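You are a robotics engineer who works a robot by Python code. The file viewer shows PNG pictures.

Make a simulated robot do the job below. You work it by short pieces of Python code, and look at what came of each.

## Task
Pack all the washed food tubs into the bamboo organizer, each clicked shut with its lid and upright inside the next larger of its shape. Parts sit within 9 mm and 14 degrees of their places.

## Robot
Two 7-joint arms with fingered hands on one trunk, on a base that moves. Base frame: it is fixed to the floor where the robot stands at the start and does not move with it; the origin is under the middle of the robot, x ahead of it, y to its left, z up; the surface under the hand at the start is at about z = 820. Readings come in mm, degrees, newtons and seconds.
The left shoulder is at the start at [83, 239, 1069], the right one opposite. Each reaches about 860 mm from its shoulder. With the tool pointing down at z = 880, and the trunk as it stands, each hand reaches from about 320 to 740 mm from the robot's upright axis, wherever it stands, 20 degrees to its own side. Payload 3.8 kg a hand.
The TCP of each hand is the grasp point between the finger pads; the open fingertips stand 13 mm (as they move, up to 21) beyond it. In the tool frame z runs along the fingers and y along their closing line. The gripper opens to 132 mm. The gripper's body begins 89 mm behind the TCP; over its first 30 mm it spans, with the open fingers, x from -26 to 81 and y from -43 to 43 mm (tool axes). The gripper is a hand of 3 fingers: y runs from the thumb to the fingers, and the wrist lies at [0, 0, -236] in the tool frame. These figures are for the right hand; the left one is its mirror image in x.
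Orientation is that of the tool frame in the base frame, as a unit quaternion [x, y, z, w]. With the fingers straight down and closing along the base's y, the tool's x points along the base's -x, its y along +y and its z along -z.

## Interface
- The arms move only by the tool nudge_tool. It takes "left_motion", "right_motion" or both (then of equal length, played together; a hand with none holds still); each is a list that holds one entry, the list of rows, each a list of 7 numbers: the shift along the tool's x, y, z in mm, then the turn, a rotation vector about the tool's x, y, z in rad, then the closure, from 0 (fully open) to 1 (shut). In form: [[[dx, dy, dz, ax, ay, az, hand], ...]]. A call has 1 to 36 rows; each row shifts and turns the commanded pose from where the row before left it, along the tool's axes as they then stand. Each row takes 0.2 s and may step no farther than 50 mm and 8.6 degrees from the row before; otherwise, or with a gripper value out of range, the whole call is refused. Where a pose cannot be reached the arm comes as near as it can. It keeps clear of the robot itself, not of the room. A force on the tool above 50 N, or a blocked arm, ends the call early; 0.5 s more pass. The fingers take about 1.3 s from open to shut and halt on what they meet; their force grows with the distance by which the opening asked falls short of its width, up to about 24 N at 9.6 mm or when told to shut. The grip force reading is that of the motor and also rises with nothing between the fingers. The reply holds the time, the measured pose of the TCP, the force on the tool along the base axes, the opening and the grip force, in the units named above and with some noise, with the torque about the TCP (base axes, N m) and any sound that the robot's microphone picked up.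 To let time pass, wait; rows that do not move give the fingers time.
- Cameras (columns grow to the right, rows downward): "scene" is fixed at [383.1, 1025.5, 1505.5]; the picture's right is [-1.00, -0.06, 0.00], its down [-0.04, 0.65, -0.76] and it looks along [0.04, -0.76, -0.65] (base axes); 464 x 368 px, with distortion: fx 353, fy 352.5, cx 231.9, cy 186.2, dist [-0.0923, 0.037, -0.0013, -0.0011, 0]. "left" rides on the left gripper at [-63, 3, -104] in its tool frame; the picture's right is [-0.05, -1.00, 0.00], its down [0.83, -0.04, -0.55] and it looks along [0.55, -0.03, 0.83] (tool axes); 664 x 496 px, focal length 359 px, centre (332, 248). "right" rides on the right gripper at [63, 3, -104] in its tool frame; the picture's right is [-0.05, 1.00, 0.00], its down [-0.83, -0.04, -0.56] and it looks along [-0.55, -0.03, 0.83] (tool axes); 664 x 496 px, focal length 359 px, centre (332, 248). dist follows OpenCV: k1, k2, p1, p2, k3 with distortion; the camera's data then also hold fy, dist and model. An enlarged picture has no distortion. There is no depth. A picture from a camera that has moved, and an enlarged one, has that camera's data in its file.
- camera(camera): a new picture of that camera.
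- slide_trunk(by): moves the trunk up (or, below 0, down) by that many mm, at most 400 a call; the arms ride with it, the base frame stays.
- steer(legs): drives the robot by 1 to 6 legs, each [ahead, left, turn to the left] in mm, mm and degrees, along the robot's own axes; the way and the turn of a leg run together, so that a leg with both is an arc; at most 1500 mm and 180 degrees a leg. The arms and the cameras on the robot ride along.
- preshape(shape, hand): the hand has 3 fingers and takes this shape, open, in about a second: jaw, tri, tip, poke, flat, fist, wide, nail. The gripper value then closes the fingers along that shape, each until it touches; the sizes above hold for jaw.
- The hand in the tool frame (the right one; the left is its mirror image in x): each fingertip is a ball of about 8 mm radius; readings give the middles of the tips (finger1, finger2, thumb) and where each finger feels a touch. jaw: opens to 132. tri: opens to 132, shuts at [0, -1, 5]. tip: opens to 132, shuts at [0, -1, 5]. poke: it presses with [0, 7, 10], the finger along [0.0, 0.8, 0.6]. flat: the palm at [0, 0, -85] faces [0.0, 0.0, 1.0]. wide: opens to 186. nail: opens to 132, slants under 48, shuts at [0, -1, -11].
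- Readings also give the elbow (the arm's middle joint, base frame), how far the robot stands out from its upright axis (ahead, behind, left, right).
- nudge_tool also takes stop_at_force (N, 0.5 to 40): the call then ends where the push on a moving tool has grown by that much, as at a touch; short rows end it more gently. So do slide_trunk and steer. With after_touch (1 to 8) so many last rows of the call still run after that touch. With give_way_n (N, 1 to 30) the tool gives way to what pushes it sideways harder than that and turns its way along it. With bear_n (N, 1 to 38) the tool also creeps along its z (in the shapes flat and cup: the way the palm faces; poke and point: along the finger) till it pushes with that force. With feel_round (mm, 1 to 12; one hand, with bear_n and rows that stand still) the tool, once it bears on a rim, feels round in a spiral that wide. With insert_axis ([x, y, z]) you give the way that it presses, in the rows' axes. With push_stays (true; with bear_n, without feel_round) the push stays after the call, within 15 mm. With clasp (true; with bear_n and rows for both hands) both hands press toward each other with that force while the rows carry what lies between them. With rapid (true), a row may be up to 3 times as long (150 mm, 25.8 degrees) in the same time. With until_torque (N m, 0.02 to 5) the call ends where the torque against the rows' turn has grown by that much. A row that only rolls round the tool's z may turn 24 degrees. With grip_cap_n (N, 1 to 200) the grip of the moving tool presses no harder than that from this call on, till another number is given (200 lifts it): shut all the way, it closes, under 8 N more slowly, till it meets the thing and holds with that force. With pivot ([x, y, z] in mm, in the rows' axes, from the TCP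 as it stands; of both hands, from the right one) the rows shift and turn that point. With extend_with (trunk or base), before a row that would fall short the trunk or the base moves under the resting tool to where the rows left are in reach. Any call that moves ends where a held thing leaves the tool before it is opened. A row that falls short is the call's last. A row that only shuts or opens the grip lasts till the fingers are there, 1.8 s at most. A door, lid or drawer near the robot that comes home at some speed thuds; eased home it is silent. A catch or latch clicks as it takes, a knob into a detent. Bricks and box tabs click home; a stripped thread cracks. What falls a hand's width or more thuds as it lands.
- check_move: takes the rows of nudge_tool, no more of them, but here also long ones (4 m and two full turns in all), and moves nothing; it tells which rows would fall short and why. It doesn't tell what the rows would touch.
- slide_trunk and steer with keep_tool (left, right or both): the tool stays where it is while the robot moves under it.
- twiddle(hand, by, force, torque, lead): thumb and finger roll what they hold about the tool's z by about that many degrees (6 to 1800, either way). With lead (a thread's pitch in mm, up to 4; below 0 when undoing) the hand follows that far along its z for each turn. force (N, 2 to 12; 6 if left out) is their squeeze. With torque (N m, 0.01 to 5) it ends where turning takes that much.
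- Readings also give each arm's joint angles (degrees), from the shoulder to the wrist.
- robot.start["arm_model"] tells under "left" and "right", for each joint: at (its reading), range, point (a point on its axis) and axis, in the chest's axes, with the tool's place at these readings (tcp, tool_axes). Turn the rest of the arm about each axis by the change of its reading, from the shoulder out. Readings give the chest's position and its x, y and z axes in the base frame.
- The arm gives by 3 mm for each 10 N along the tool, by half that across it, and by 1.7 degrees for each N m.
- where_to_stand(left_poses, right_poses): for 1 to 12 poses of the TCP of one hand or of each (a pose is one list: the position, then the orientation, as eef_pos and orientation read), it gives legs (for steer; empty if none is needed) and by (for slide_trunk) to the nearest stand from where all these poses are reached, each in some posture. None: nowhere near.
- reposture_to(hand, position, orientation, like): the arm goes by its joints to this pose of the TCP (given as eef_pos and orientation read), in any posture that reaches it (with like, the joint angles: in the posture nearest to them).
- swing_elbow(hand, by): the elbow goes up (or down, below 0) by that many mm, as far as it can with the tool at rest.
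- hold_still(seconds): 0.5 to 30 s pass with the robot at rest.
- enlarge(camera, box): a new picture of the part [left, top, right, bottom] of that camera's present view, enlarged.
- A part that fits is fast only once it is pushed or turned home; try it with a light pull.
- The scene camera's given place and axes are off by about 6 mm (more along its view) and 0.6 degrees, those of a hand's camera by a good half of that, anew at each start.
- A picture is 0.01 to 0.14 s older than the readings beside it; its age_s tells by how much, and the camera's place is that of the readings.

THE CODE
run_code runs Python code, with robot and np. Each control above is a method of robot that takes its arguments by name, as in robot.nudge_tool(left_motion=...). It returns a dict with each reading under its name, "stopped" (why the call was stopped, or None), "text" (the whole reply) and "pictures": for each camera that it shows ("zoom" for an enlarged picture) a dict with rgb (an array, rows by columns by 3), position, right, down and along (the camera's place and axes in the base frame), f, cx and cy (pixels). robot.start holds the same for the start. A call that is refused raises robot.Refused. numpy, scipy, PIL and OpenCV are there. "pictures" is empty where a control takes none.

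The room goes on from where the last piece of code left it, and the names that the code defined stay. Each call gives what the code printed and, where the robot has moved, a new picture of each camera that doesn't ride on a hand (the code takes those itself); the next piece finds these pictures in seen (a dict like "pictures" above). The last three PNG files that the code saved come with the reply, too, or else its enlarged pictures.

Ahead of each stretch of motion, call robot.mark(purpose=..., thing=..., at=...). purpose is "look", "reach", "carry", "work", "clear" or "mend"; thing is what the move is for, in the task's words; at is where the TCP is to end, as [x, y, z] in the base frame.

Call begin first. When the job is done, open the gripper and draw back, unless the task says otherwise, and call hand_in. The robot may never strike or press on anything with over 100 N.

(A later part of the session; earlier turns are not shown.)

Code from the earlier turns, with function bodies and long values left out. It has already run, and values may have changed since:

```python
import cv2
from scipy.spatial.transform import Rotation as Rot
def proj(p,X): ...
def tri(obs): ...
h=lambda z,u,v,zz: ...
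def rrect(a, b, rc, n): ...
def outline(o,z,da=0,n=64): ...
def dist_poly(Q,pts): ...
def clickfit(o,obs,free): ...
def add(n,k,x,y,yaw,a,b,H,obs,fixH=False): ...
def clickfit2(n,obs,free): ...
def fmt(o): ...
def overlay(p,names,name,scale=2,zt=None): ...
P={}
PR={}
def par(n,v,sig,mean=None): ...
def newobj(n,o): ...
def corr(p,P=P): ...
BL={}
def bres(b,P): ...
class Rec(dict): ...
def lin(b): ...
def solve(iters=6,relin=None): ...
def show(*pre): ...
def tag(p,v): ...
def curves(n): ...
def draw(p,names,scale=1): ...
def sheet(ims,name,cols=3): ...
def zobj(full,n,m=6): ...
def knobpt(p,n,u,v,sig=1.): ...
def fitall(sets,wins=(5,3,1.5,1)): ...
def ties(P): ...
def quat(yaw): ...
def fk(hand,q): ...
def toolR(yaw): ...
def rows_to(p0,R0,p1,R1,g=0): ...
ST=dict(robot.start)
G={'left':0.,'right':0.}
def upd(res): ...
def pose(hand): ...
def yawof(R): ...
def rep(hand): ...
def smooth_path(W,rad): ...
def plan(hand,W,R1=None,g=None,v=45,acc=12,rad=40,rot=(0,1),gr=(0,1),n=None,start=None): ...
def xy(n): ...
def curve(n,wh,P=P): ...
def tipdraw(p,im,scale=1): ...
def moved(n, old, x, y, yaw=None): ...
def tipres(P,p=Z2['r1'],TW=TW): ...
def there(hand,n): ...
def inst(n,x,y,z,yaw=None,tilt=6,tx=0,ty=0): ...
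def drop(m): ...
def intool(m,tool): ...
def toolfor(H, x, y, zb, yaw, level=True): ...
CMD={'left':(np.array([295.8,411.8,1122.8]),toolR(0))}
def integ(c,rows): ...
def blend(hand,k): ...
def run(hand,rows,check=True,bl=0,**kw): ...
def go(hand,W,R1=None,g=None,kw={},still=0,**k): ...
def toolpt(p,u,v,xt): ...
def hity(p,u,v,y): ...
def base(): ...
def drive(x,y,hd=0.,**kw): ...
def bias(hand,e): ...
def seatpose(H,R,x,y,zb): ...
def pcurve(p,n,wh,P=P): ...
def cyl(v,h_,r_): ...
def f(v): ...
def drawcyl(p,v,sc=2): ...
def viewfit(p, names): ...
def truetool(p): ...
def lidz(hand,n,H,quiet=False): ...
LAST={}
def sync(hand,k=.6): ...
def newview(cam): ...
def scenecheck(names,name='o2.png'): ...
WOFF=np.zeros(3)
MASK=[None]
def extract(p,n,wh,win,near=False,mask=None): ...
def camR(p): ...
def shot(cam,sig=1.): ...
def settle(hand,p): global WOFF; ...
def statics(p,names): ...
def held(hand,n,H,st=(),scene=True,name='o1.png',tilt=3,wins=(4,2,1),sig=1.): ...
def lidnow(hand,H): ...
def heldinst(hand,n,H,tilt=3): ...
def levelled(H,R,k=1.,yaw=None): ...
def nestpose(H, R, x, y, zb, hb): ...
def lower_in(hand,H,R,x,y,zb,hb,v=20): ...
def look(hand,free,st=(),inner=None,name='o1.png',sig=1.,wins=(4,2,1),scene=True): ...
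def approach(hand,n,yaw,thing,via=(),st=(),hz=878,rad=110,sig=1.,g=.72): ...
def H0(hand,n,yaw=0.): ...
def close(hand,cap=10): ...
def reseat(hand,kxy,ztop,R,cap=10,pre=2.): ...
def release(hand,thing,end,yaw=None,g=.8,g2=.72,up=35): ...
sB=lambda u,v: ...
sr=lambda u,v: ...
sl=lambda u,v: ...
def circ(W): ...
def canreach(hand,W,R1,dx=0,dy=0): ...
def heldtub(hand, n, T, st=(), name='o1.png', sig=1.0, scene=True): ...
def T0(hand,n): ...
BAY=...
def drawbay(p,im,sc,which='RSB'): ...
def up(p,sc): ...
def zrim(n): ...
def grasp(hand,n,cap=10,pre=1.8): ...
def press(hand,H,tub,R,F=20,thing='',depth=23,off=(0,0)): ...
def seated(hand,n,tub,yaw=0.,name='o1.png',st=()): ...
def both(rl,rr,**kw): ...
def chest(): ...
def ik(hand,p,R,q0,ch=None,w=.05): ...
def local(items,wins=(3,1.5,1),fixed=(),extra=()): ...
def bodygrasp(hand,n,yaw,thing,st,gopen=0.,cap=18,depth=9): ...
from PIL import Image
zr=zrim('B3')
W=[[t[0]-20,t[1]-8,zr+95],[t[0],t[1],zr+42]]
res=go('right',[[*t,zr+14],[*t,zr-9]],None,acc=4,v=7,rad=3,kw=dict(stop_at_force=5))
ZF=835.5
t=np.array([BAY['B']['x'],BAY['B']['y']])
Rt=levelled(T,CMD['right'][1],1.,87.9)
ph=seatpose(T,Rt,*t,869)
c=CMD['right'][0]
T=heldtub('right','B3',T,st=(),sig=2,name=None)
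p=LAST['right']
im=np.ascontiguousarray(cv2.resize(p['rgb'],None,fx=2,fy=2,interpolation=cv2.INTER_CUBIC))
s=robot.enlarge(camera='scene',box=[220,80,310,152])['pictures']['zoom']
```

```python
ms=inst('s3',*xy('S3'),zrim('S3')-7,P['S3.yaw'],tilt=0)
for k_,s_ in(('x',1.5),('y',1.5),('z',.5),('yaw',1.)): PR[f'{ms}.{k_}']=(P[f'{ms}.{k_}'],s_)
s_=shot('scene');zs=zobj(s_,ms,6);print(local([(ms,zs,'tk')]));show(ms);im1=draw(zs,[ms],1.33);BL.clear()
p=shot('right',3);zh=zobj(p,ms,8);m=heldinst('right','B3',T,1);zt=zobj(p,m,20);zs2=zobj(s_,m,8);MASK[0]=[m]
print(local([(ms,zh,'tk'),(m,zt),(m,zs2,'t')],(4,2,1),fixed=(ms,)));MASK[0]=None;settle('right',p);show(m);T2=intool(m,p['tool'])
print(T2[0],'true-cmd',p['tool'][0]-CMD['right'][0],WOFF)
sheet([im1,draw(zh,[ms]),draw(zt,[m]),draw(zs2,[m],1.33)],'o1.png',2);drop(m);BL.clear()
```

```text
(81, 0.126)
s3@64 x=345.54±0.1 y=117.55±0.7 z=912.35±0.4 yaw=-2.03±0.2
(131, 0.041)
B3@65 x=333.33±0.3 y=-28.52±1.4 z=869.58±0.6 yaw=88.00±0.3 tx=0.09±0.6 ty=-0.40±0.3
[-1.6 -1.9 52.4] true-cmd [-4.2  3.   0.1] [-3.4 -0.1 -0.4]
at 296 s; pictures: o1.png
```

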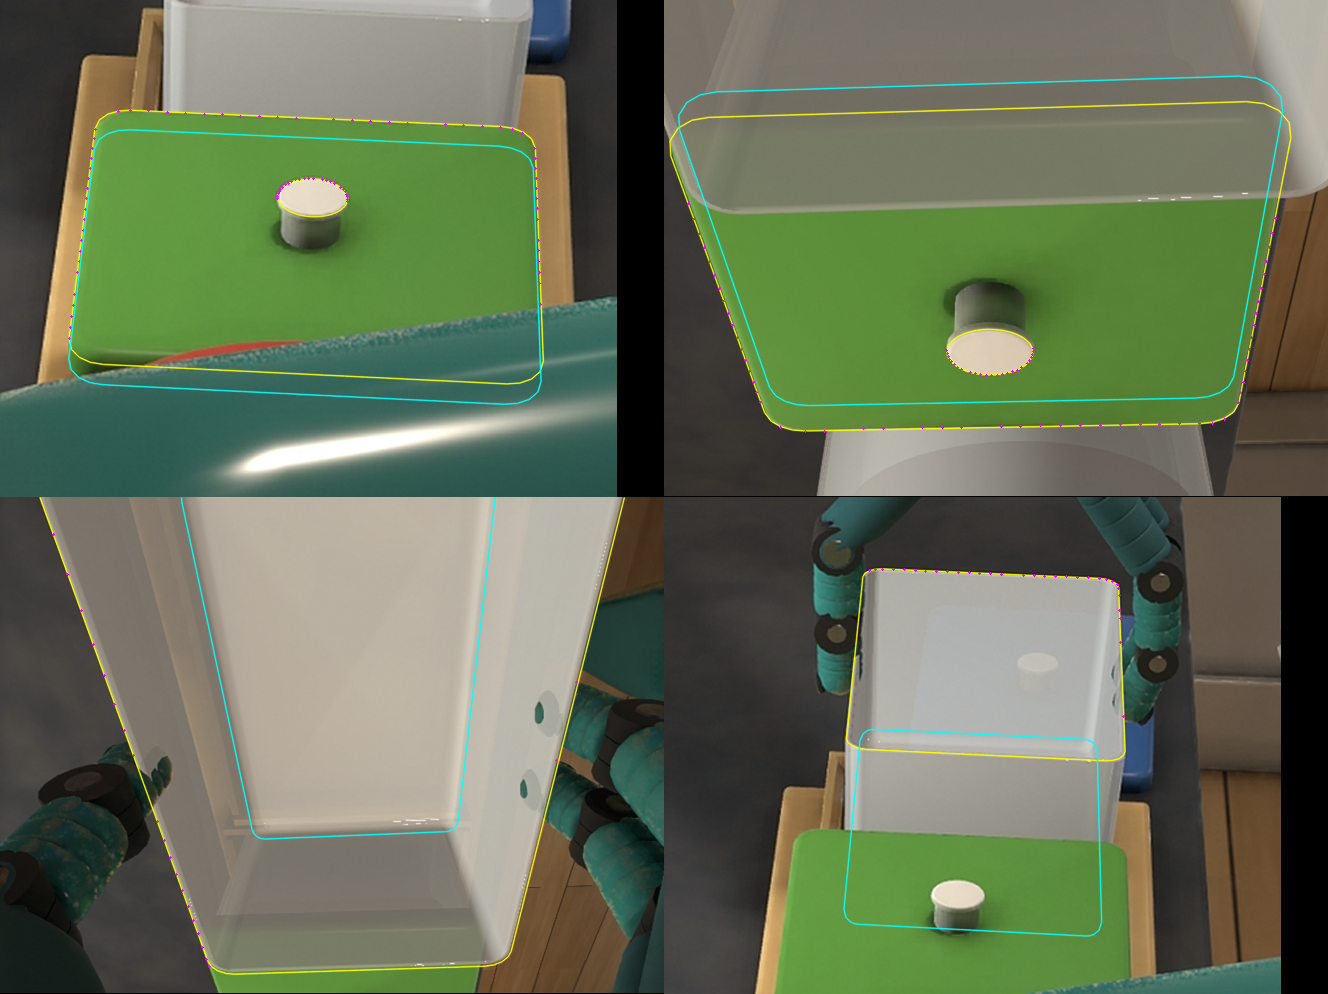

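```python
s_=shot('scene');p=LAST['right']
for x0 in (333.,337.):
    m=inst('B3',x0,-30,869,88.,tilt=0);PR[m+'.z']=(869,.7);z=zobj(s_,m,14)
    print(local([(m,z,'t')],(4,2,1)));show(m);im=draw(z,[m],2);BL.clear();drop(m)
im=np.ascontiguousarray(np.array(im));Image.fromarray(drawbay(z,im,2,'B')).save('o1.png')
```

```text
(42, 0.086)
B3@66 x=333.15±0.3 y=-29.57±1.5 z=869.01±0.7 yaw=87.73±0.3
(40, 0.086)
B3@67 x=333.22±0.3 y=-29.51±1.5 z=869.02±0.7 yaw=87.78±0.3
at 296 s; pictures: o1.png
```

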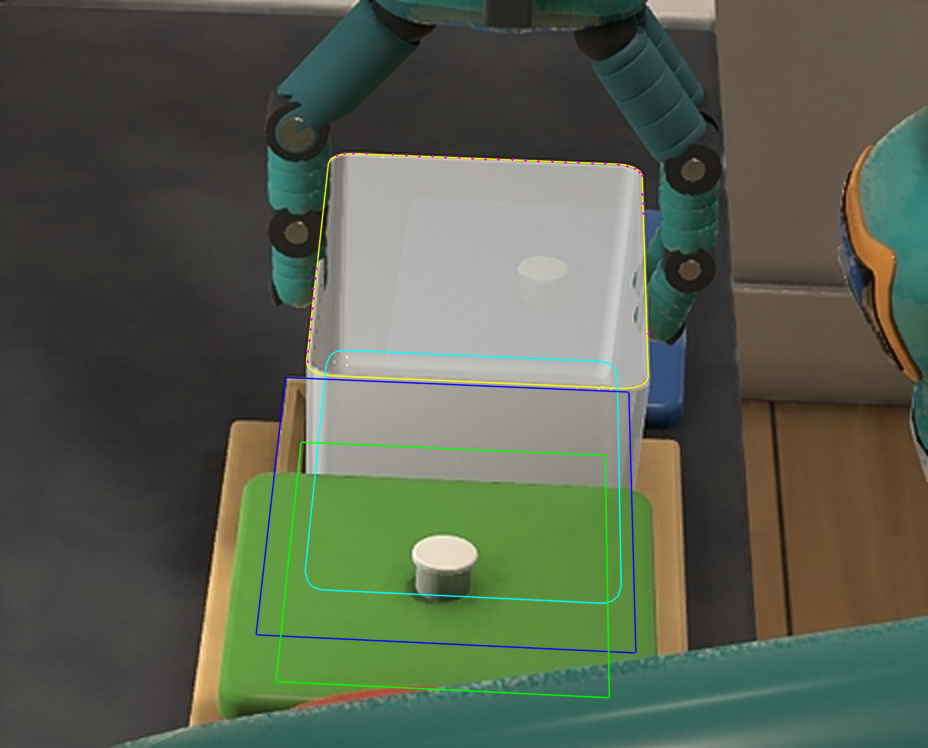

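```python
sync('right',1.);T=(np.array([-.4,-2.1,52.8]),T[1])
Rt=levelled(T,CMD['right'][1],.7,87.9)
res=go('right',[seatpose(T,Rt,*t,862),seatpose(T,Rt,*t,ZF-6)],Rt,v=3.5,acc=2,rad=2,rot=(0,.2),kw=dict(stop_at_force=6))
print('tub base at',lidnow('right',T))
s_=shot('scene');m=inst('B3',*t,ZF,88.,tilt=0);PR[m+'.z']=(ZF,1.);z=zobj(s_,m,14)
print(local([(m,z,'t')],(4,2,1)));show(m);im=draw(z,[m],2);BL.clear();drop(m)
im=np.ascontiguousarray(np.array(im));Image.fromarray(drawbay(z,im,2,'B')).save('o1.png')
```

```text
right t 299.0 pos [339.9 -36.  906.2] yaw 87.73 tilt 0.17 0.48 F [0.0, -0.8, 0.5] T [0.0, 0.12, -0.01] gap 94.9 gf 17.4 
   tips [[12.1, 55.3, 4.9], [-12.3, 55.1, 4.8], [0.1, -59.9, 3.4]] q [117.1, 39.3, -67.5, 128.1, 98.9, -92.8, -62.4] stopped stopped in row 13 (right hand): the force on the tool changed by as much as was asked; the commanded pose now lies on the row's line, as far along as the tool got
   err [ 4.6 -3.  -0.1] [0.35, 0.05, 0.2] touch [[10.7, 49.8, 5.3], [-11.9, 50.0, 4.7], [0.4, -53.7, -0.3]] HEARD None
tub base at (array([339.1, -32.9, 835. ]), 88.1, array([ 0. , -0.4]))
(22, 0.182)
B3@68 x=337.95±0.3 y=-32.38±2.0 z=835.63±1.0 yaw=87.33±0.4
at 299 s; pictures: scene, o1.png
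```

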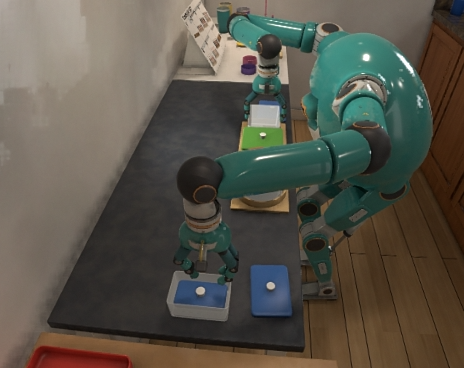

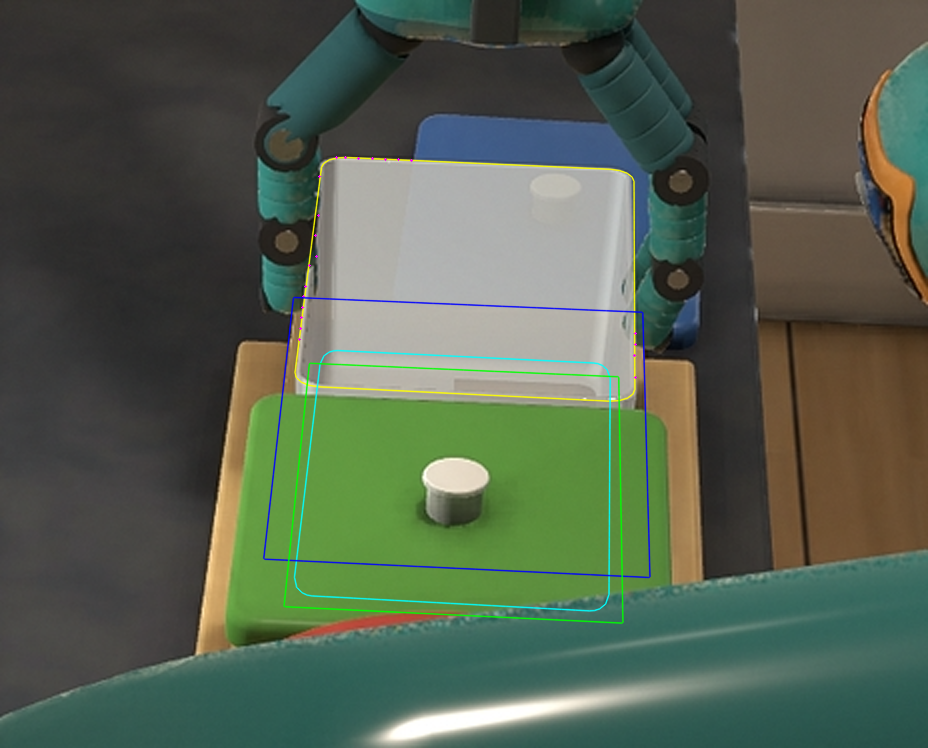

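```python
tb=xy('b3')
for yw in (85.6,-4.4,175.6,-94.4):
    print('R',yw,canreach('right',[[*CMD['right'][0][:2],980],[*tb,930],[*tb,842]],yw))
for yw in (85.6,-4.4,175):
    print('L',yw,canreach('left',[[560,400,1000],[520,0,1000],[*tb,930],[*tb,842]],yw))
print(ST['chest position'],ST['robot x, y, heading'])
```

```text
R 85.6 right hand would fall short: row 4, 5, 6, 7 (row 4: joint 4 at its end (1 is at the shoulder); short by 8.0 mm and 0.0 degrees; the last pose is in reach with the trunk moved by 50.0 mm; with extend_with the robot looks for a place from which the rows are in reach)
R -4.4 right hand would fall short: row 7, 8, 9, 10, 11, 12 (row 7: joint 4, 6 at its end (1 is at the shoulder); short by 9.0 mm and 2.0 degrees; the last pose is in reach with the trunk moved by 50.0 mm; with extend_with the robot looks for a place from which the rows are in reach)
R 175.6 right hand would fall short: row 7, 8, 9, 10, 11 (row 7: joint 4, 6 at its end (1 is at the shoulder); short by 26.0 mm and 7.0 degrees; the last pose is in reach with the trunk moved by 50.0 mm; with extend_with the robot looks for a place from which the rows are in reach)
R -94.4 right hand would fall short: row 13, 14, 15, 16, 17, 18, 19, 20, 21, 22 (row 13: joint 4, 6 at its end (1 is at the shoulder); short by 11.0 mm and 5.0 degrees; the last pose is in reach with the trunk moved by 50.0 mm; with extend_with the robot looks for a place from which the rows are in reach)
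L 85.6 left hand would fall short: row 17, 18, 19, 20, 21, 22 (row 17: the arm would meet the other arm; short by 36.0 mm and 0.0 degrees; the last pose is in reach with the trunk moved by 50.0 mm; with extend_with the robot looks for a place from which the rows are in reach)
L -4.4 left hand would fall short: row 17, 18, 19, 20, 21, 22 (row 17: the arm would meet the other arm; short by 36.0 mm and 3.0 degrees; another posture of the arm reaches the last pose; with extend_with the robot looks for a place from which the rows are in reach)
L 175 left hand would fall short: row 16, 17, 18, 19, 20, 21 (row 16: the arm would meet the other arm; short by 12.0 mm and 1.0 degrees; the last pose is in reach with the trunk moved by 50.0 mm; with extend_with the robot looks for a place from which the rows are in reach)
[71.6, -38.7, 1078.9] [33.3, -38.7, 0.4]
at 299 s; pictures: scene
```

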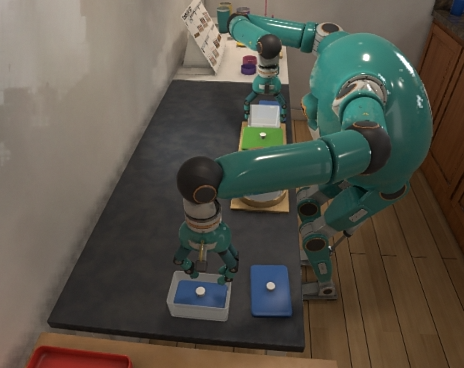

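```python
end=[390.,-490.,1040.]
robot.mark(purpose='clear',thing='large oblong tub',at=end)
run('right',[[0,0,0,0,0,0,0.]])
p0=CMD['right'][0]
go('right',[p0+[0,0,45]],None,0.,acc=8,v=24,still=1)
for k_,v_ in(('x',338.),('y',-32.4),('yaw',87.7),('z',835.45)): par('B3.'+k_,v_,3 if k_!='z' else .3)
p=look('right',['B3'],st=(ms,),sig=2)
print(zrim('B3'))
```

```text
right t 300.4 pos [339.9 -36.  906.3] yaw 87.73 tilt 0.41 0.40 F [1.3, -0.3, 0.8] T [0.02, 0.03, 0.01] gap 131.4 gf 0.1 
   tips [[11.6, 73.9, 4.1], [-11.3, 74.1, 5.1], [0.0, -74.8, 4.1]] q [117.1, 39.2, -67.5, 128.2, 98.8, -92.8, -62.3] stopped None
   err [ 4.6 -3.   0. ] [0.26, -0.19, 0.2] touch None HEARD None
right t 301.5 pos [339.3 -36.8 951.8] yaw 87.89 tilt 0.41 0.40 F [0.2, 0.0, 0.2] T [0.03, -0.02, 0.01] gap 131.5 gf 0.1 
   tips [[11.6, 73.9, 4.1], [-11.3, 74.1, 5.1], [0.0, -74.8, 4.1]] q [121.2, 40.2, -62.8, 126.0, 105.6, -95.8, -63.2] stopped None
   err [ 4.  -3.8  0.5] [0.26, -0.19, 0.36] touch None HEARD None
(213, 0.057) WOFF [-2.6  1.7 -0.7] true-cmd [ 0.7 -1.7 -0.7]
   B3 [338.46, -33.24, 87.93] moved [ 0.5 -0.8  0.2] sd 0.14 0.28
915.3637673654376
at 302 s; pictures: scene, o1.png
```

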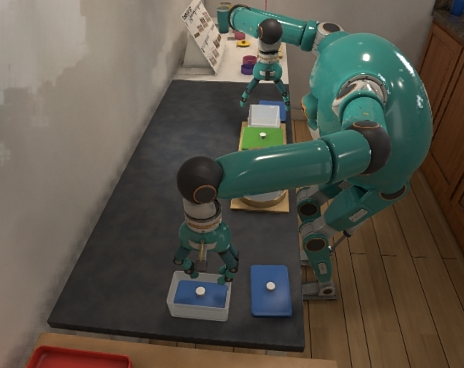

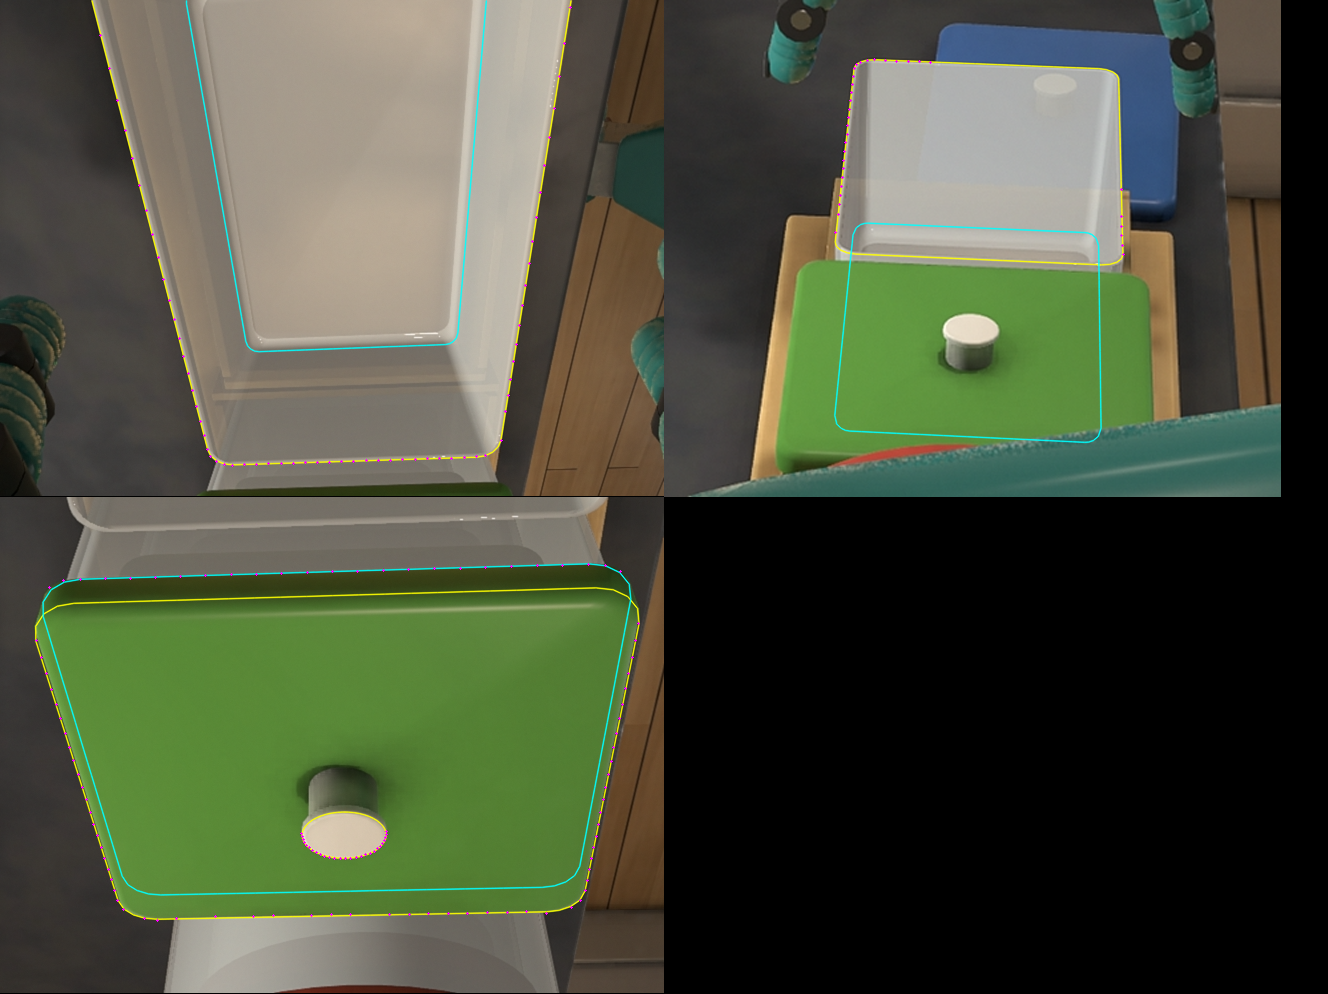

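```python
t=xy('b2');robot.mark(purpose='reach',thing='middle oblong lid',at=[float(t[0]),float(t[1]),845.])
rr=plan('right',[[380,-120,1010],[420,-330,1040],[390,-490,1040]],70.,.3,start=CMD['right'],acc=12,v=48,rad=80)
rl=plan('left',[[t[0]+25,t[1]+6,928],[*t,878]],91.9,.72,start=CMD['left'],rad=50,rot=(0,.9),n=len(rr))
print(len(rr));both(rl,rr)
WOFF=np.array([-1.2,3.1,-.1])
p=look('left',['b2'],st=(),sig=1.5)
```

```text
14
left t 304.8 pos [331.6 588.6 877.2] yaw 91.94 tilt 0.16 0.00 F [0.5, -0.3, 0.1] T [0.01, 0.0, 0.01] gap 36.6 gf 0.1 
   tips [[-12.0, 25.2, 5.6], [11.7, 27.6, 6.3], [0.5, -28.0, 3.5]] q [65.0, 131.9, -74.4, 98.6, -55.6, 61.1, -18.0] stopped None
   err [ 2.3  1.6 -0.8]
right t 304.8 pos [ 394.  -494.2 1039.9] yaw 70.21 tilt 0.07 -0.09 F [-0.6, -0.6, 0.1] T [0.0, -0.01, -0.02] gap 92.4 gf 0.1 
   tips [[12.2, 53.0, 6.7], [-12.2, 52.9, 6.1], [0.4, -55.0, 3.4]] q [101.9, 120.2, -56.1, 110.9, 115.8, -103.2, -137.8] stopped None
   err [ 4.  -4.2 -0.1]
heard None
(151, 0.091) WOFF [0.3 3.7 0.3] true-cmd [-0.3  1.6 -1.7]
   b2 [329.26, 586.81, 91.89] moved [-0.1 -0.2  0. ] sd 0.12 0.12
at 305 s; pictures: scene, o1.png
```

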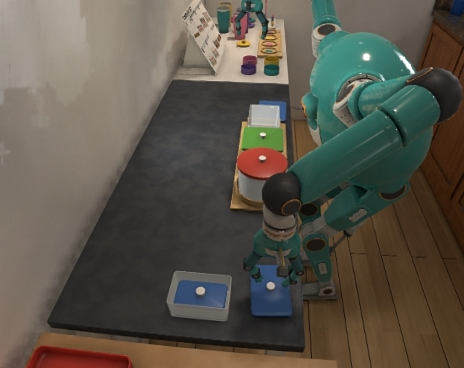

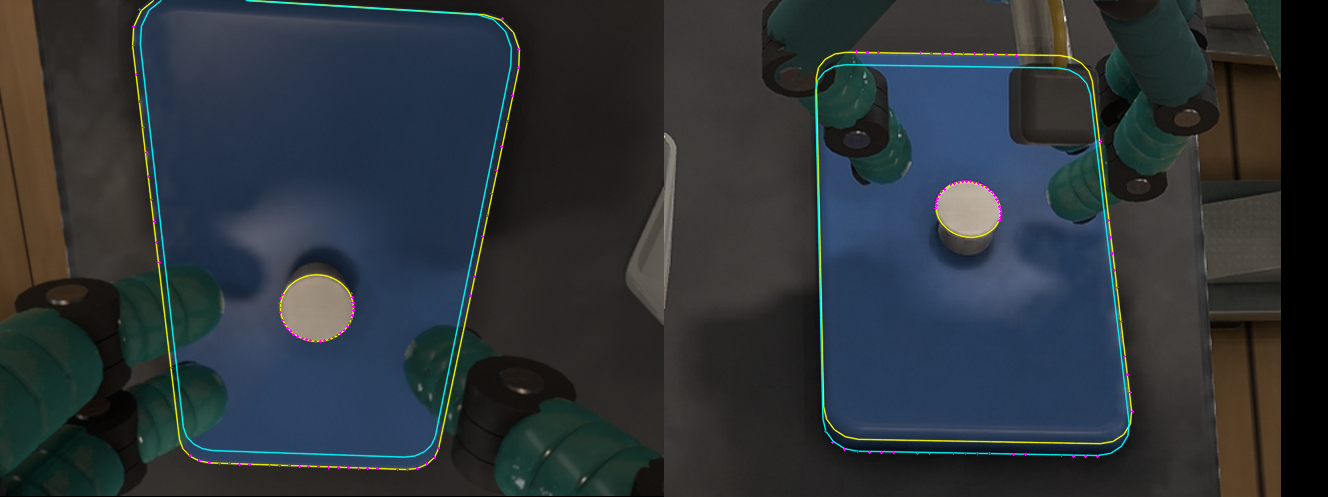

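```python
def chain(hand,steps):
    c=CMD[hand];rows=[]
    for p_,yw in steps:
        R1=toolR(yw);w=Rot.from_matrix(R1@c[1].T).as_rotvec();n_=max(2,int(np.ceil(np.degrees(np.linalg.norm(w))/45)))
        p0,R0=c
        for i in range(1,n_+1):
            q=p0+(np.array(p_)-p0)*i/n_;Rn=Rot.from_rotvec(w*i/n_).as_matrix()@R0
            rows.append([float(x) for x in list(c[1].T@(q-c[0]))+list(Rot.from_matrix(c[1].T@Rn).as_rotvec())+[G[hand]]]);c=(q,Rn)
    print(len(rows),robot.check_move(**{hand+'_motion':[rows]})['text'][:500])
chain('left',[([*xy('b2'),843],92),([*xy('b2'),920],92),([*xy('B2'),920],-3),([*xy('B2'),890],-3),([*xy('B2'),1000],-3),([520,250,1000],45),([470,0,1000],88),([*xy('B3'),1000],88),([*xy('B3'),905],88),([*xy('B3'),970],88),([*xy('b3'),940],86),([*xy('b3'),840],86)])
chain('left',[([*xy('b2'),920],92),([*xy('B2'),920],177),([*xy('B2'),890],177),([*xy('B2'),1000],177),([520,250,1000],135),([470,0,1000],88),([*xy('B3'),1000],88),([*xy('B3'),905],88)])
```

```text
25 every row is in reach
left fingertips at the last pose, as now bent (base frame): [[277.0, -210.0, 834.0], [275.0, -234.0, 833.0], [331.0, -226.0, 835.0]]
16 every row is in reach
left fingertips at the last pose, as now bent (base frame): [[316.0, -19.0, 899.0], [314.0, -43.0, 898.0], [370.0, -33.0, 900.0]]
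at 305 s; pictures: scene
```

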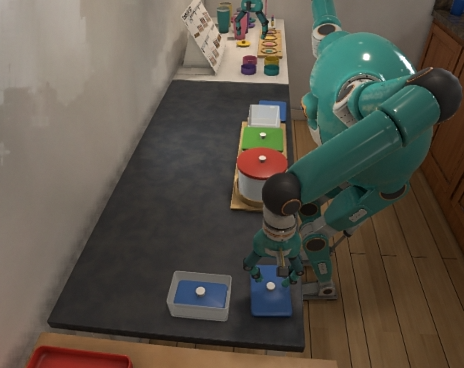

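```python
grasp('left','b2')
H=H0('left','b2',P['b2.yaw']);H=(np.array([-.5,2,2.6]),H[1])
H=held('left','b2',H,st=())
```

```text
left t 306.0 pos [332.6 586.2 850.5] yaw 91.94 tilt 0.16 0.00 F [0.1, -0.3, 0.4] T [0.01, 0.03, 0.01] gap 28.4 gf 0.1 
   tips [[-11.5, 21.2, 4.9], [12.0, 21.5, 4.3], [-0.8, -22.0, 3.7]] q [63.7, 129.8, -76.1, 99.5, -56.7, 57.0, -17.0] stopped None
   err [2.3 0.  1.2] [0.0, -0.16, 0.05] touch None HEARD None
knob check 30 0.7889666794346799 true-target [-0.4 -0.2  0.4]
left t 307.8 pos [333.1 585.4 844.9] yaw 91.94 tilt 0.16 0.00 F [-0.4, -0.2, 0.3] T [0.02, 0.02, -0.01] gap 28.3 gf 0.1 
   tips [[-11.5, 21.2, 4.9], [12.5, 22.0, 4.6], [-0.1, -23.2, 4.0]] q [63.3, 129.2, -76.3, 99.5, -56.9, 56.2, -16.8] stopped stopped in row 6 (left hand): the force on the tool changed by as much as was asked; the commanded pose now lies on the row's line, as far along as the tool got
   err [ 2.7 -0.8  0.1] [0.0, -0.16, 0.05] touch None HEARD None
left t 309.3 pos [333.9 586.2 844.2] yaw 91.94 tilt 0.24 0.09 F [1.1, 0.9, 3.8] T [-0.03, -0.07, 0.01] gap 10.3 gf 9.8 
   tips [[-12.0, 12.3, 5.3], [11.6, 12.9, 5.5], [-0.3, -14.0, 3.9]] q [63.2, 129.1, -76.2, 99.5, -57.0, 56.0, -16.7] stopped None
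   err [ 3.5 -0.   1.2] [0.09, -0.24, 0.05] touch [[-7.3, 9.3, 4.0], [8.2, 10.1, 6.6], [-0.5, -8.8, 6.9]] HEARD None
t 309.3 (89, 0.052) b2@69 x=328.03±0.2 y=587.11±0.5 z=823.22±0.9 yaw=91.86±0.2 tx=-0.20±0.2 ty=-0.11±0.4
   in tool [-1.01, 3.55, 2.89] tips [[-12.0, 12.3, 5.3], [11.6, 12.9, 5.5], [-0.3, -14.0, 3.9]] gf 9.8 true-cmd [ 1.2 -0.   1.1] WOFF [-1.2  3.4  0.3]
at 309 s; pictures: scene, o1.png
```

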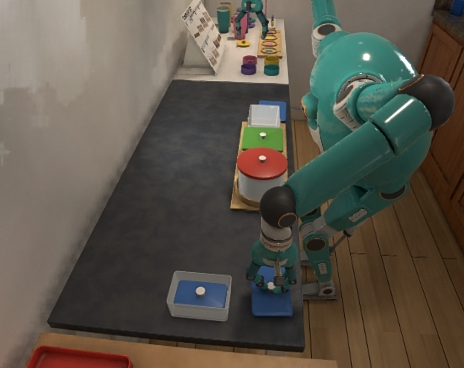

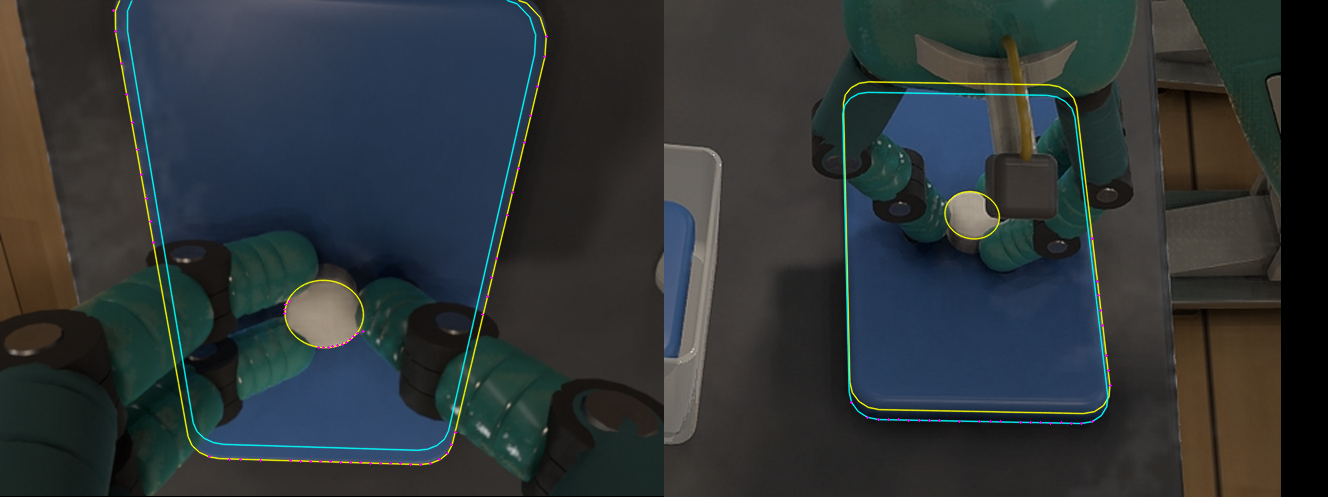

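```python
t=xy('B2');zr=zrim('B2');robot.mark(purpose='carry',thing='middle oblong lid onto its tub',at=[float(t[0]),float(t[1]),float(zr+15)])
Rt=levelled(H,CMD['left'][1],.5,P['B2.yaw']+180);ph=seatpose(H,Rt,*t,zr+12);c=CMD['left'][0]
print(np.degrees(Rot.from_matrix(Rt@CMD['left'][1].T).as_rotvec()),ph)
go('left',[[c[0]+3,c[1],ph[2]+16],[ph[0]-12,ph[1]-3,ph[2]+14],ph],Rt,acc=6,v=24,rad=35,rot=(.15,.92),still=1)
H=held('left','b2',H,st=('B2',),sig=2)
```

```text
[ 0.2  0.1 85.2] [479.1 629.2 912.9]
left t 313.2 pos [481.2 630.7 911.9] yaw 177.14 tilt -0.11 0.12 F [-0.9, -0.7, -0.6] T [-0.03, 0.01, -0.02] gap 9.8 gf 9.7 
   tips [[-12.0, 12.3, 5.3], [11.6, 12.9, 5.5], [-0.3, -14.0, 3.9]] q [64.2, 97.4, -33.8, 56.8, -84.8, 95.8, 67.8] stopped None
   err [ 2.1  1.5 -1. ] [0.04, -0.02, 0.05] touch [[-7.8, 9.5, 3.6], [8.5, 9.3, 5.2], [0.0, -5.9, 4.1]] HEARD None
t 313.2 (128, 0.052) b2@70 x=479.77±0.2 y=626.45±0.6 z=889.84±1.0 yaw=176.30±0.2 tx=-0.65±0.3 ty=0.72±0.2
   in tool [-0.53, 3.83, 3.2] tips [[-12.0, 12.3, 5.3], [11.6, 12.9, 5.5], [-0.3, -14.0, 3.9]] gf 9.7 true-cmd [ 1.4  1.  -1.9] WOFF [-4.3  3.  -0. ]
at 313 s; pictures: scene, o1.png
```

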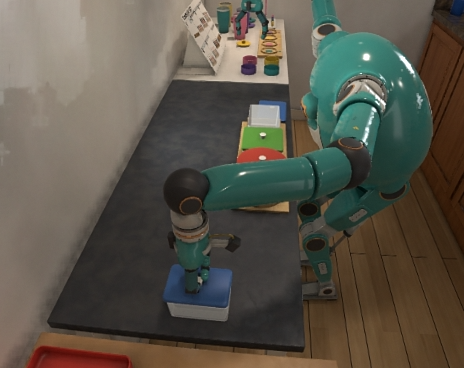

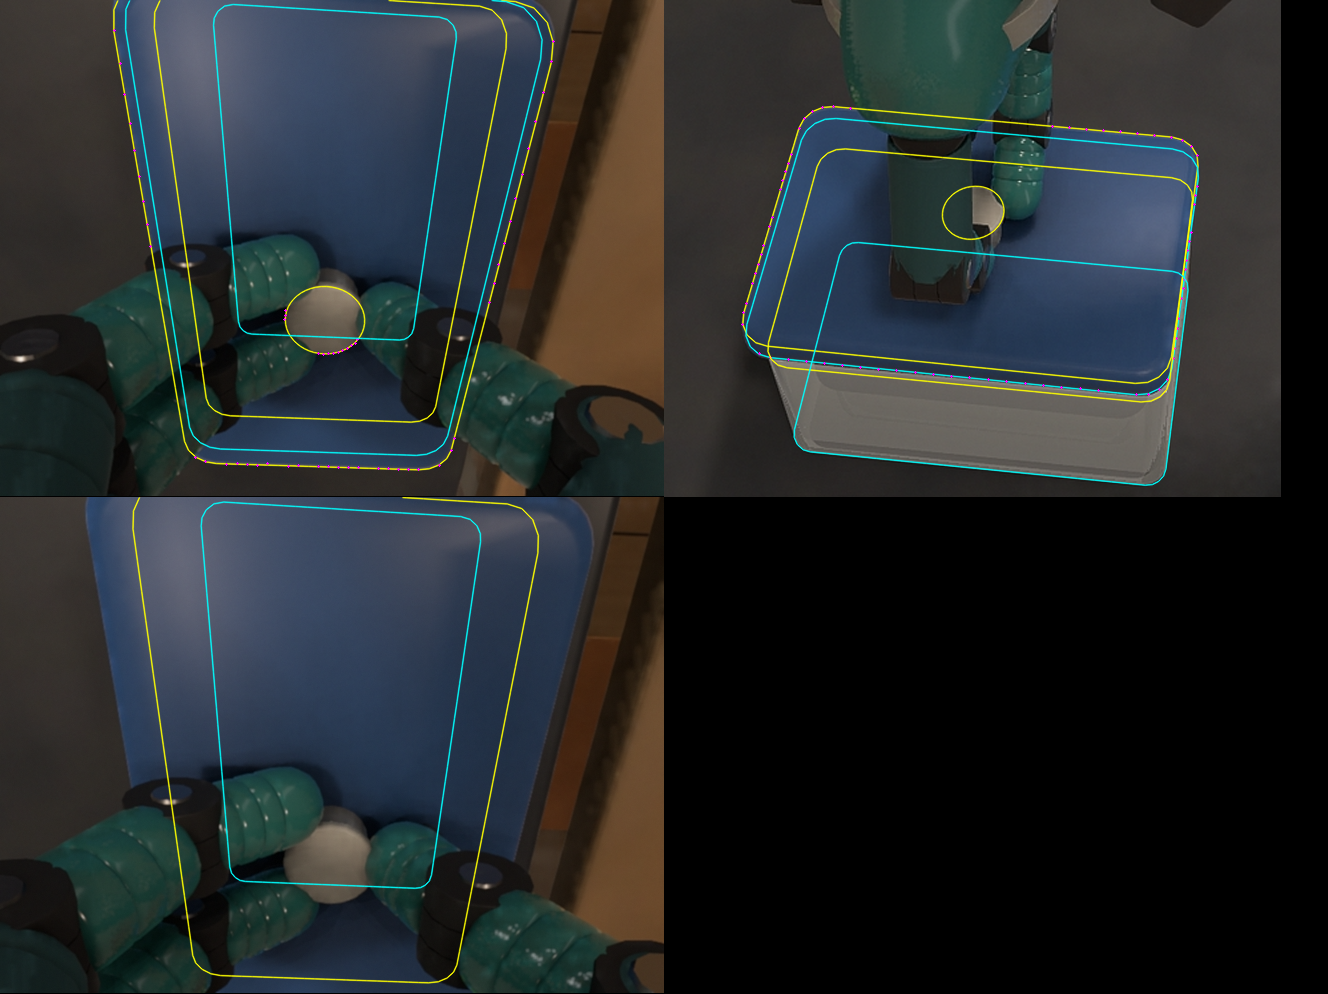

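```python
sync('left',1.)
Rt=levelled(H,CMD['left'][1],.5,P['B2.yaw']+180)
res=press('left',H,'B2',Rt,thing='middle oblong lid',F=19)
o=seated('left','b2','B2',P['B2.yaw']+180)
```

```text
left t 317.0 pos [480.2 628.5 894.9] yaw 177.60 tilt 0.47 0.68 F [-0.6, -1.1, 3.4] T [0.01, -0.02, 0.03] gap 10.3 gf 9.7 
   tips [[-12.0, 12.3, 5.3], [11.6, 12.9, 5.5], [1.0, -12.5, 4.3]] q [60.8, 98.1, -35.8, 59.2, -82.3, 90.9, 69.3] stopped stopped in row 16 (left hand): the force on the tool changed by as much as was asked; the commanded pose now lies on the row's line, as far along as the tool got
   err [ 1.5 -1.1  0.1] [0.25, -0.24, -0.25] touch [[-8.0, 9.3, 5.2], [7.7, 9.8, 7.3], [0.7, -6.2, 4.5]] HEARD snap
lid (array([478.8, 624.2, 872.8]), 176.76, array([0.1, 0.1])) rim [478.  625.7] 880.0039039105105
b2@71 x=478.67±0.2 y=626.25±0.6 z=872.57±1.0 yaw=176.79±0.2 tx=0.04±0.3 ty=-0.12±0.2
  tub [478.  625.7] -2.9945443805204968 rim-lid 7.4 in tool [-0.7  4.1  3. ] (120, 0.039)
at 317 s; pictures: scene, o1.png
```

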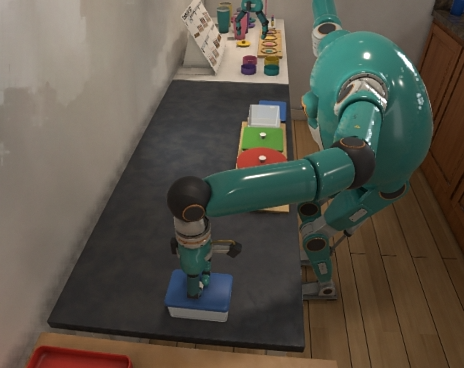

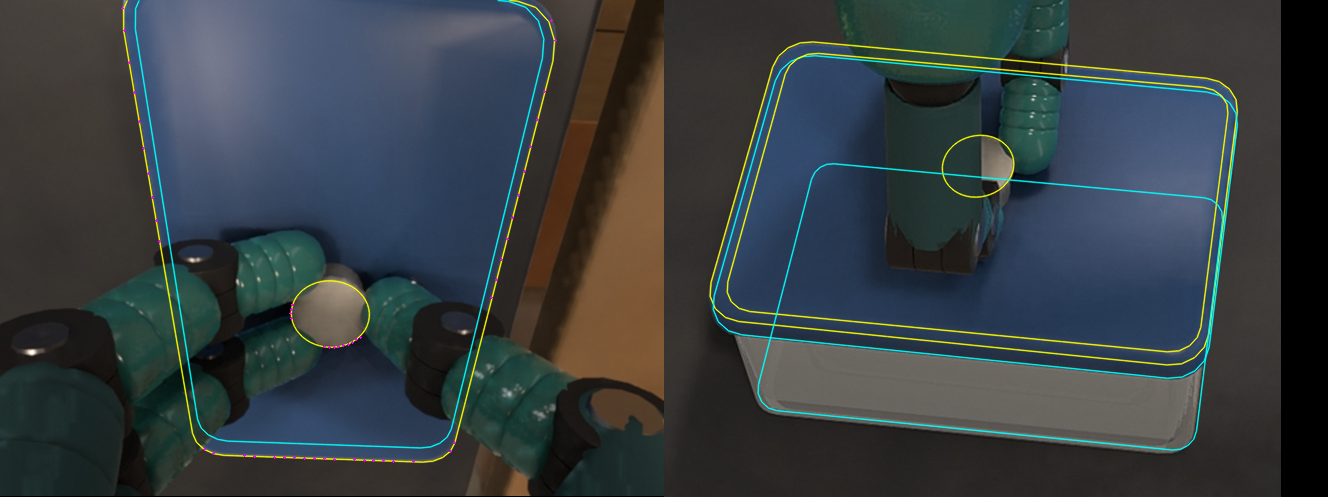

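```python
H=o['H'];sync('left');hb=P['B2.H']-7
robot.mark(purpose='carry',thing='middle oblong tub, shut, into the large oblong tub',at=[338.,-33.,910.])
c=CMD['left'][0]
go('left',[c+[0,0,13]],None,acc=3,v=6,still=2)
H=held('left','b2',H,st=())
```

```text
left t 318.2 pos [480.6 628.6 905.4] yaw 177.60 tilt 0.35 0.45 F [0.3, -0.2, -2.3] T [-0.01, 0.0, -0.01] gap 10.0 gf 10.5 
   tips [[-12.0, 12.3, 5.3], [12.0, 13.8, 5.2], [1.0, -12.5, 4.3]] q [61.9, 98.5, -35.5, 59.1, -82.6, 92.5, 69.3] stopped None
   err [ 1.4 -1.4 -1.7] [0.02, -0.12, -0.25] touch [[-6.9, 8.5, 3.5], [7.5, 9.0, 4.9], [0.6, -5.8, 5.3]] HEARD None
t 318.2 (113, 0.052) b2@72 x=478.33±0.2 y=625.24±0.5 z=881.72±0.7 yaw=176.01±0.2 tx=-1.84±0.3 ty=0.77±0.2
   in tool [-0.72, 3.41, 3.56] tips [[-12.0, 12.3, 5.3], [12.0, 13.8, 5.2], [1.0, -12.5, 4.3]] gf 10.5 true-cmd [-0.  -1.4 -3.8] WOFF [-5.1  3.4  0.7]
at 318 s; pictures: scene, o1.png
```

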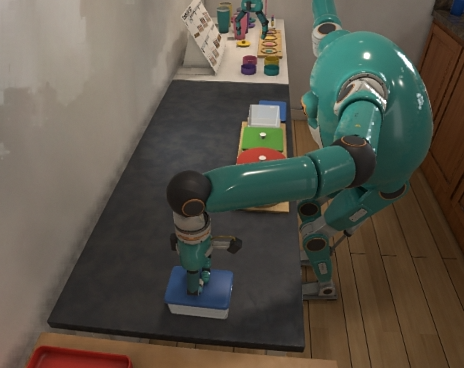

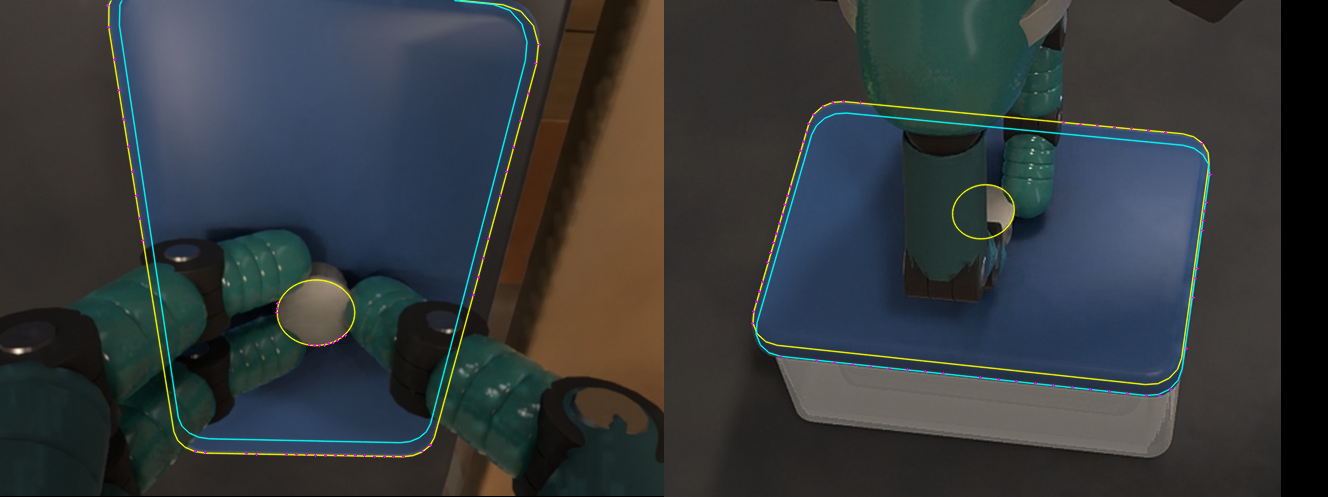

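```python
print(ST.get('left_mean force'))
r=upd(robot.hold_still(seconds=1.5));print(r.get('left_mean force'),r['clock'])
H=held('left','b2',H,st=(),name=None)
```

```text
[-0.27, -0.21, -1.99]
[-0.13, -0.17, -1.34] 319.7
t 319.7 (119, 0.064) b2@73 x=478.50±0.2 y=625.46±0.5 z=882.38±0.7 yaw=176.04±0.2 tx=-1.85±0.3 ty=0.73±0.2
   in tool [-0.61, 3.42, 3.67] tips [[-12.0, 12.3, 5.3], [12.0, 13.8, 5.2], [1.0, -12.5, 4.3]] gf 10.4 true-cmd [ 0.  -1.2 -3. ] WOFF [-5.3  3.7  1.2]
at 320 s; pictures: scene, 974_zoom.png, 976_zoom.png
```

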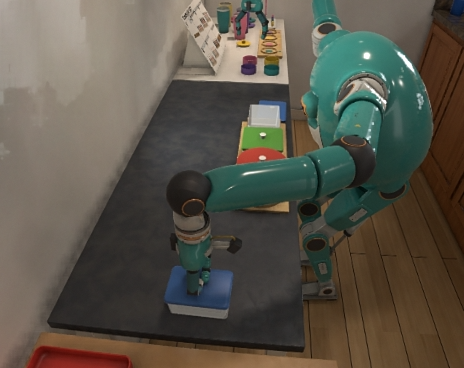

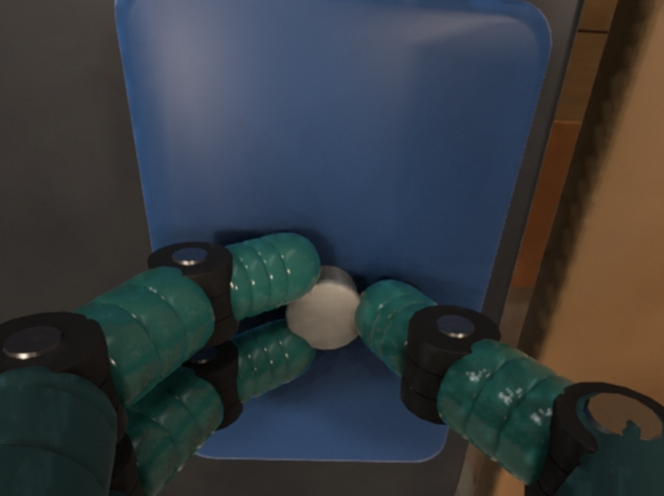

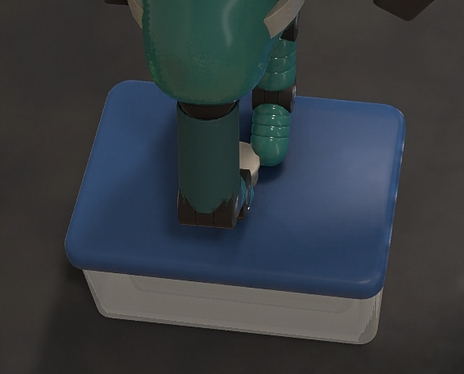

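```python
t=xy('B3');zr=zrim('B3')
Rt=levelled(H,CMD['left'][1],.6,P['B3.yaw']);ph=nestpose(H,Rt,*t,zr+13+hb,hb);print(ph,np.degrees(Rot.from_matrix(Rt@CMD['left'][1].T).as_rotvec()))
W=[[535,470,925],[540,130,935],[490,-30,1008],ph]
pts,S=smooth_path([CMD['left'][0]]+W,70)
for s__ in np.arange(400,S[-1],40): print(np.round([np.interp(s__,S,pts[:,j]) for j in range(3)]),end=' ')
rows=plan('left',W,Rt,start=CMD['left'],acc=7,v=42,rad=70,rot=(.05,.7));print(len(rows))
print(robot.check_move(left_motion=[rows])['text'][:200])
```

```text
[ 342.4  -34.1 1000.1] [  0.5  -1.3 -88.4]
[538. 239. 932.] [539. 199. 933.] [538. 159. 936.] [533. 121. 944.] [525.  83. 957.] [514.  48. 972.] [502.  14. 988.] [ 477.  -15. 1000.] [ 441.  -30. 1005.] [ 401.  -32. 1003.] [ 361.  -34. 1001.] 25
every row is in reach
left fingertips at the last pose, as now bent (base frame): [[331.0, -23.0, 992.0], [329.0, -47.0, 992.0], [356.0, -36.0, 994.0]]
at 320 s; pictures: scene
```

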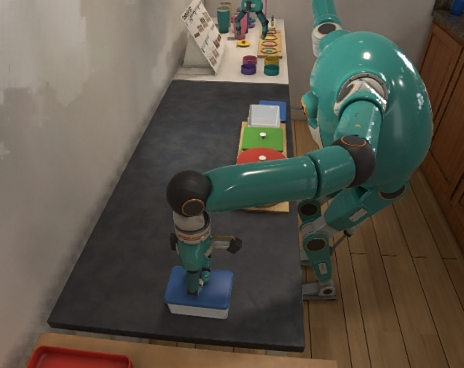

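```python
run('left',rows+[[0,0,0,0,0,0,1.]])
H=held('left','b2',H,st=('B3','b3'),sig=3)
```

```text
left t 325.0 pos [343.5 -36.  998.3] yaw 89.69 tilt 1.78 -0.98 F [0.3, -0.2, -1.9] T [-0.02, 0.04, 0.01] gap 9.6 gf 9.9 
   tips [[-11.5, 11.9, 5.3], [12.0, 13.8, 5.2], [1.0, -12.5, 4.3]] q [125.2, 42.9, -60.2, 123.9, -69.4, 97.1, 111.4] stopped None
   err [ 1.1 -1.9 -1.8] [-0.29, -0.2, 0.19] touch [[-7.7, 8.0, 4.0], [7.7, 8.7, 4.2], [0.8, -5.6, 5.2]] HEARD None
t 325.0 (95, 0.069) b2@74 x=338.71±0.2 y=-35.33±1.4 z=976.50±0.8 yaw=86.61±0.2 tx=1.41±0.2 ty=4.32±0.3
   in tool [-0.92, 4.12, 3.93] tips [[-11.5, 11.9, 5.3], [12.0, 13.8, 5.2], [1.0, -12.5, 4.3]] gf 9.9 true-cmd [ 0.3 -2.1 -1.6] WOFF [-0.2  2.9  0.5]
at 325 s; pictures: scene, o1.png
```

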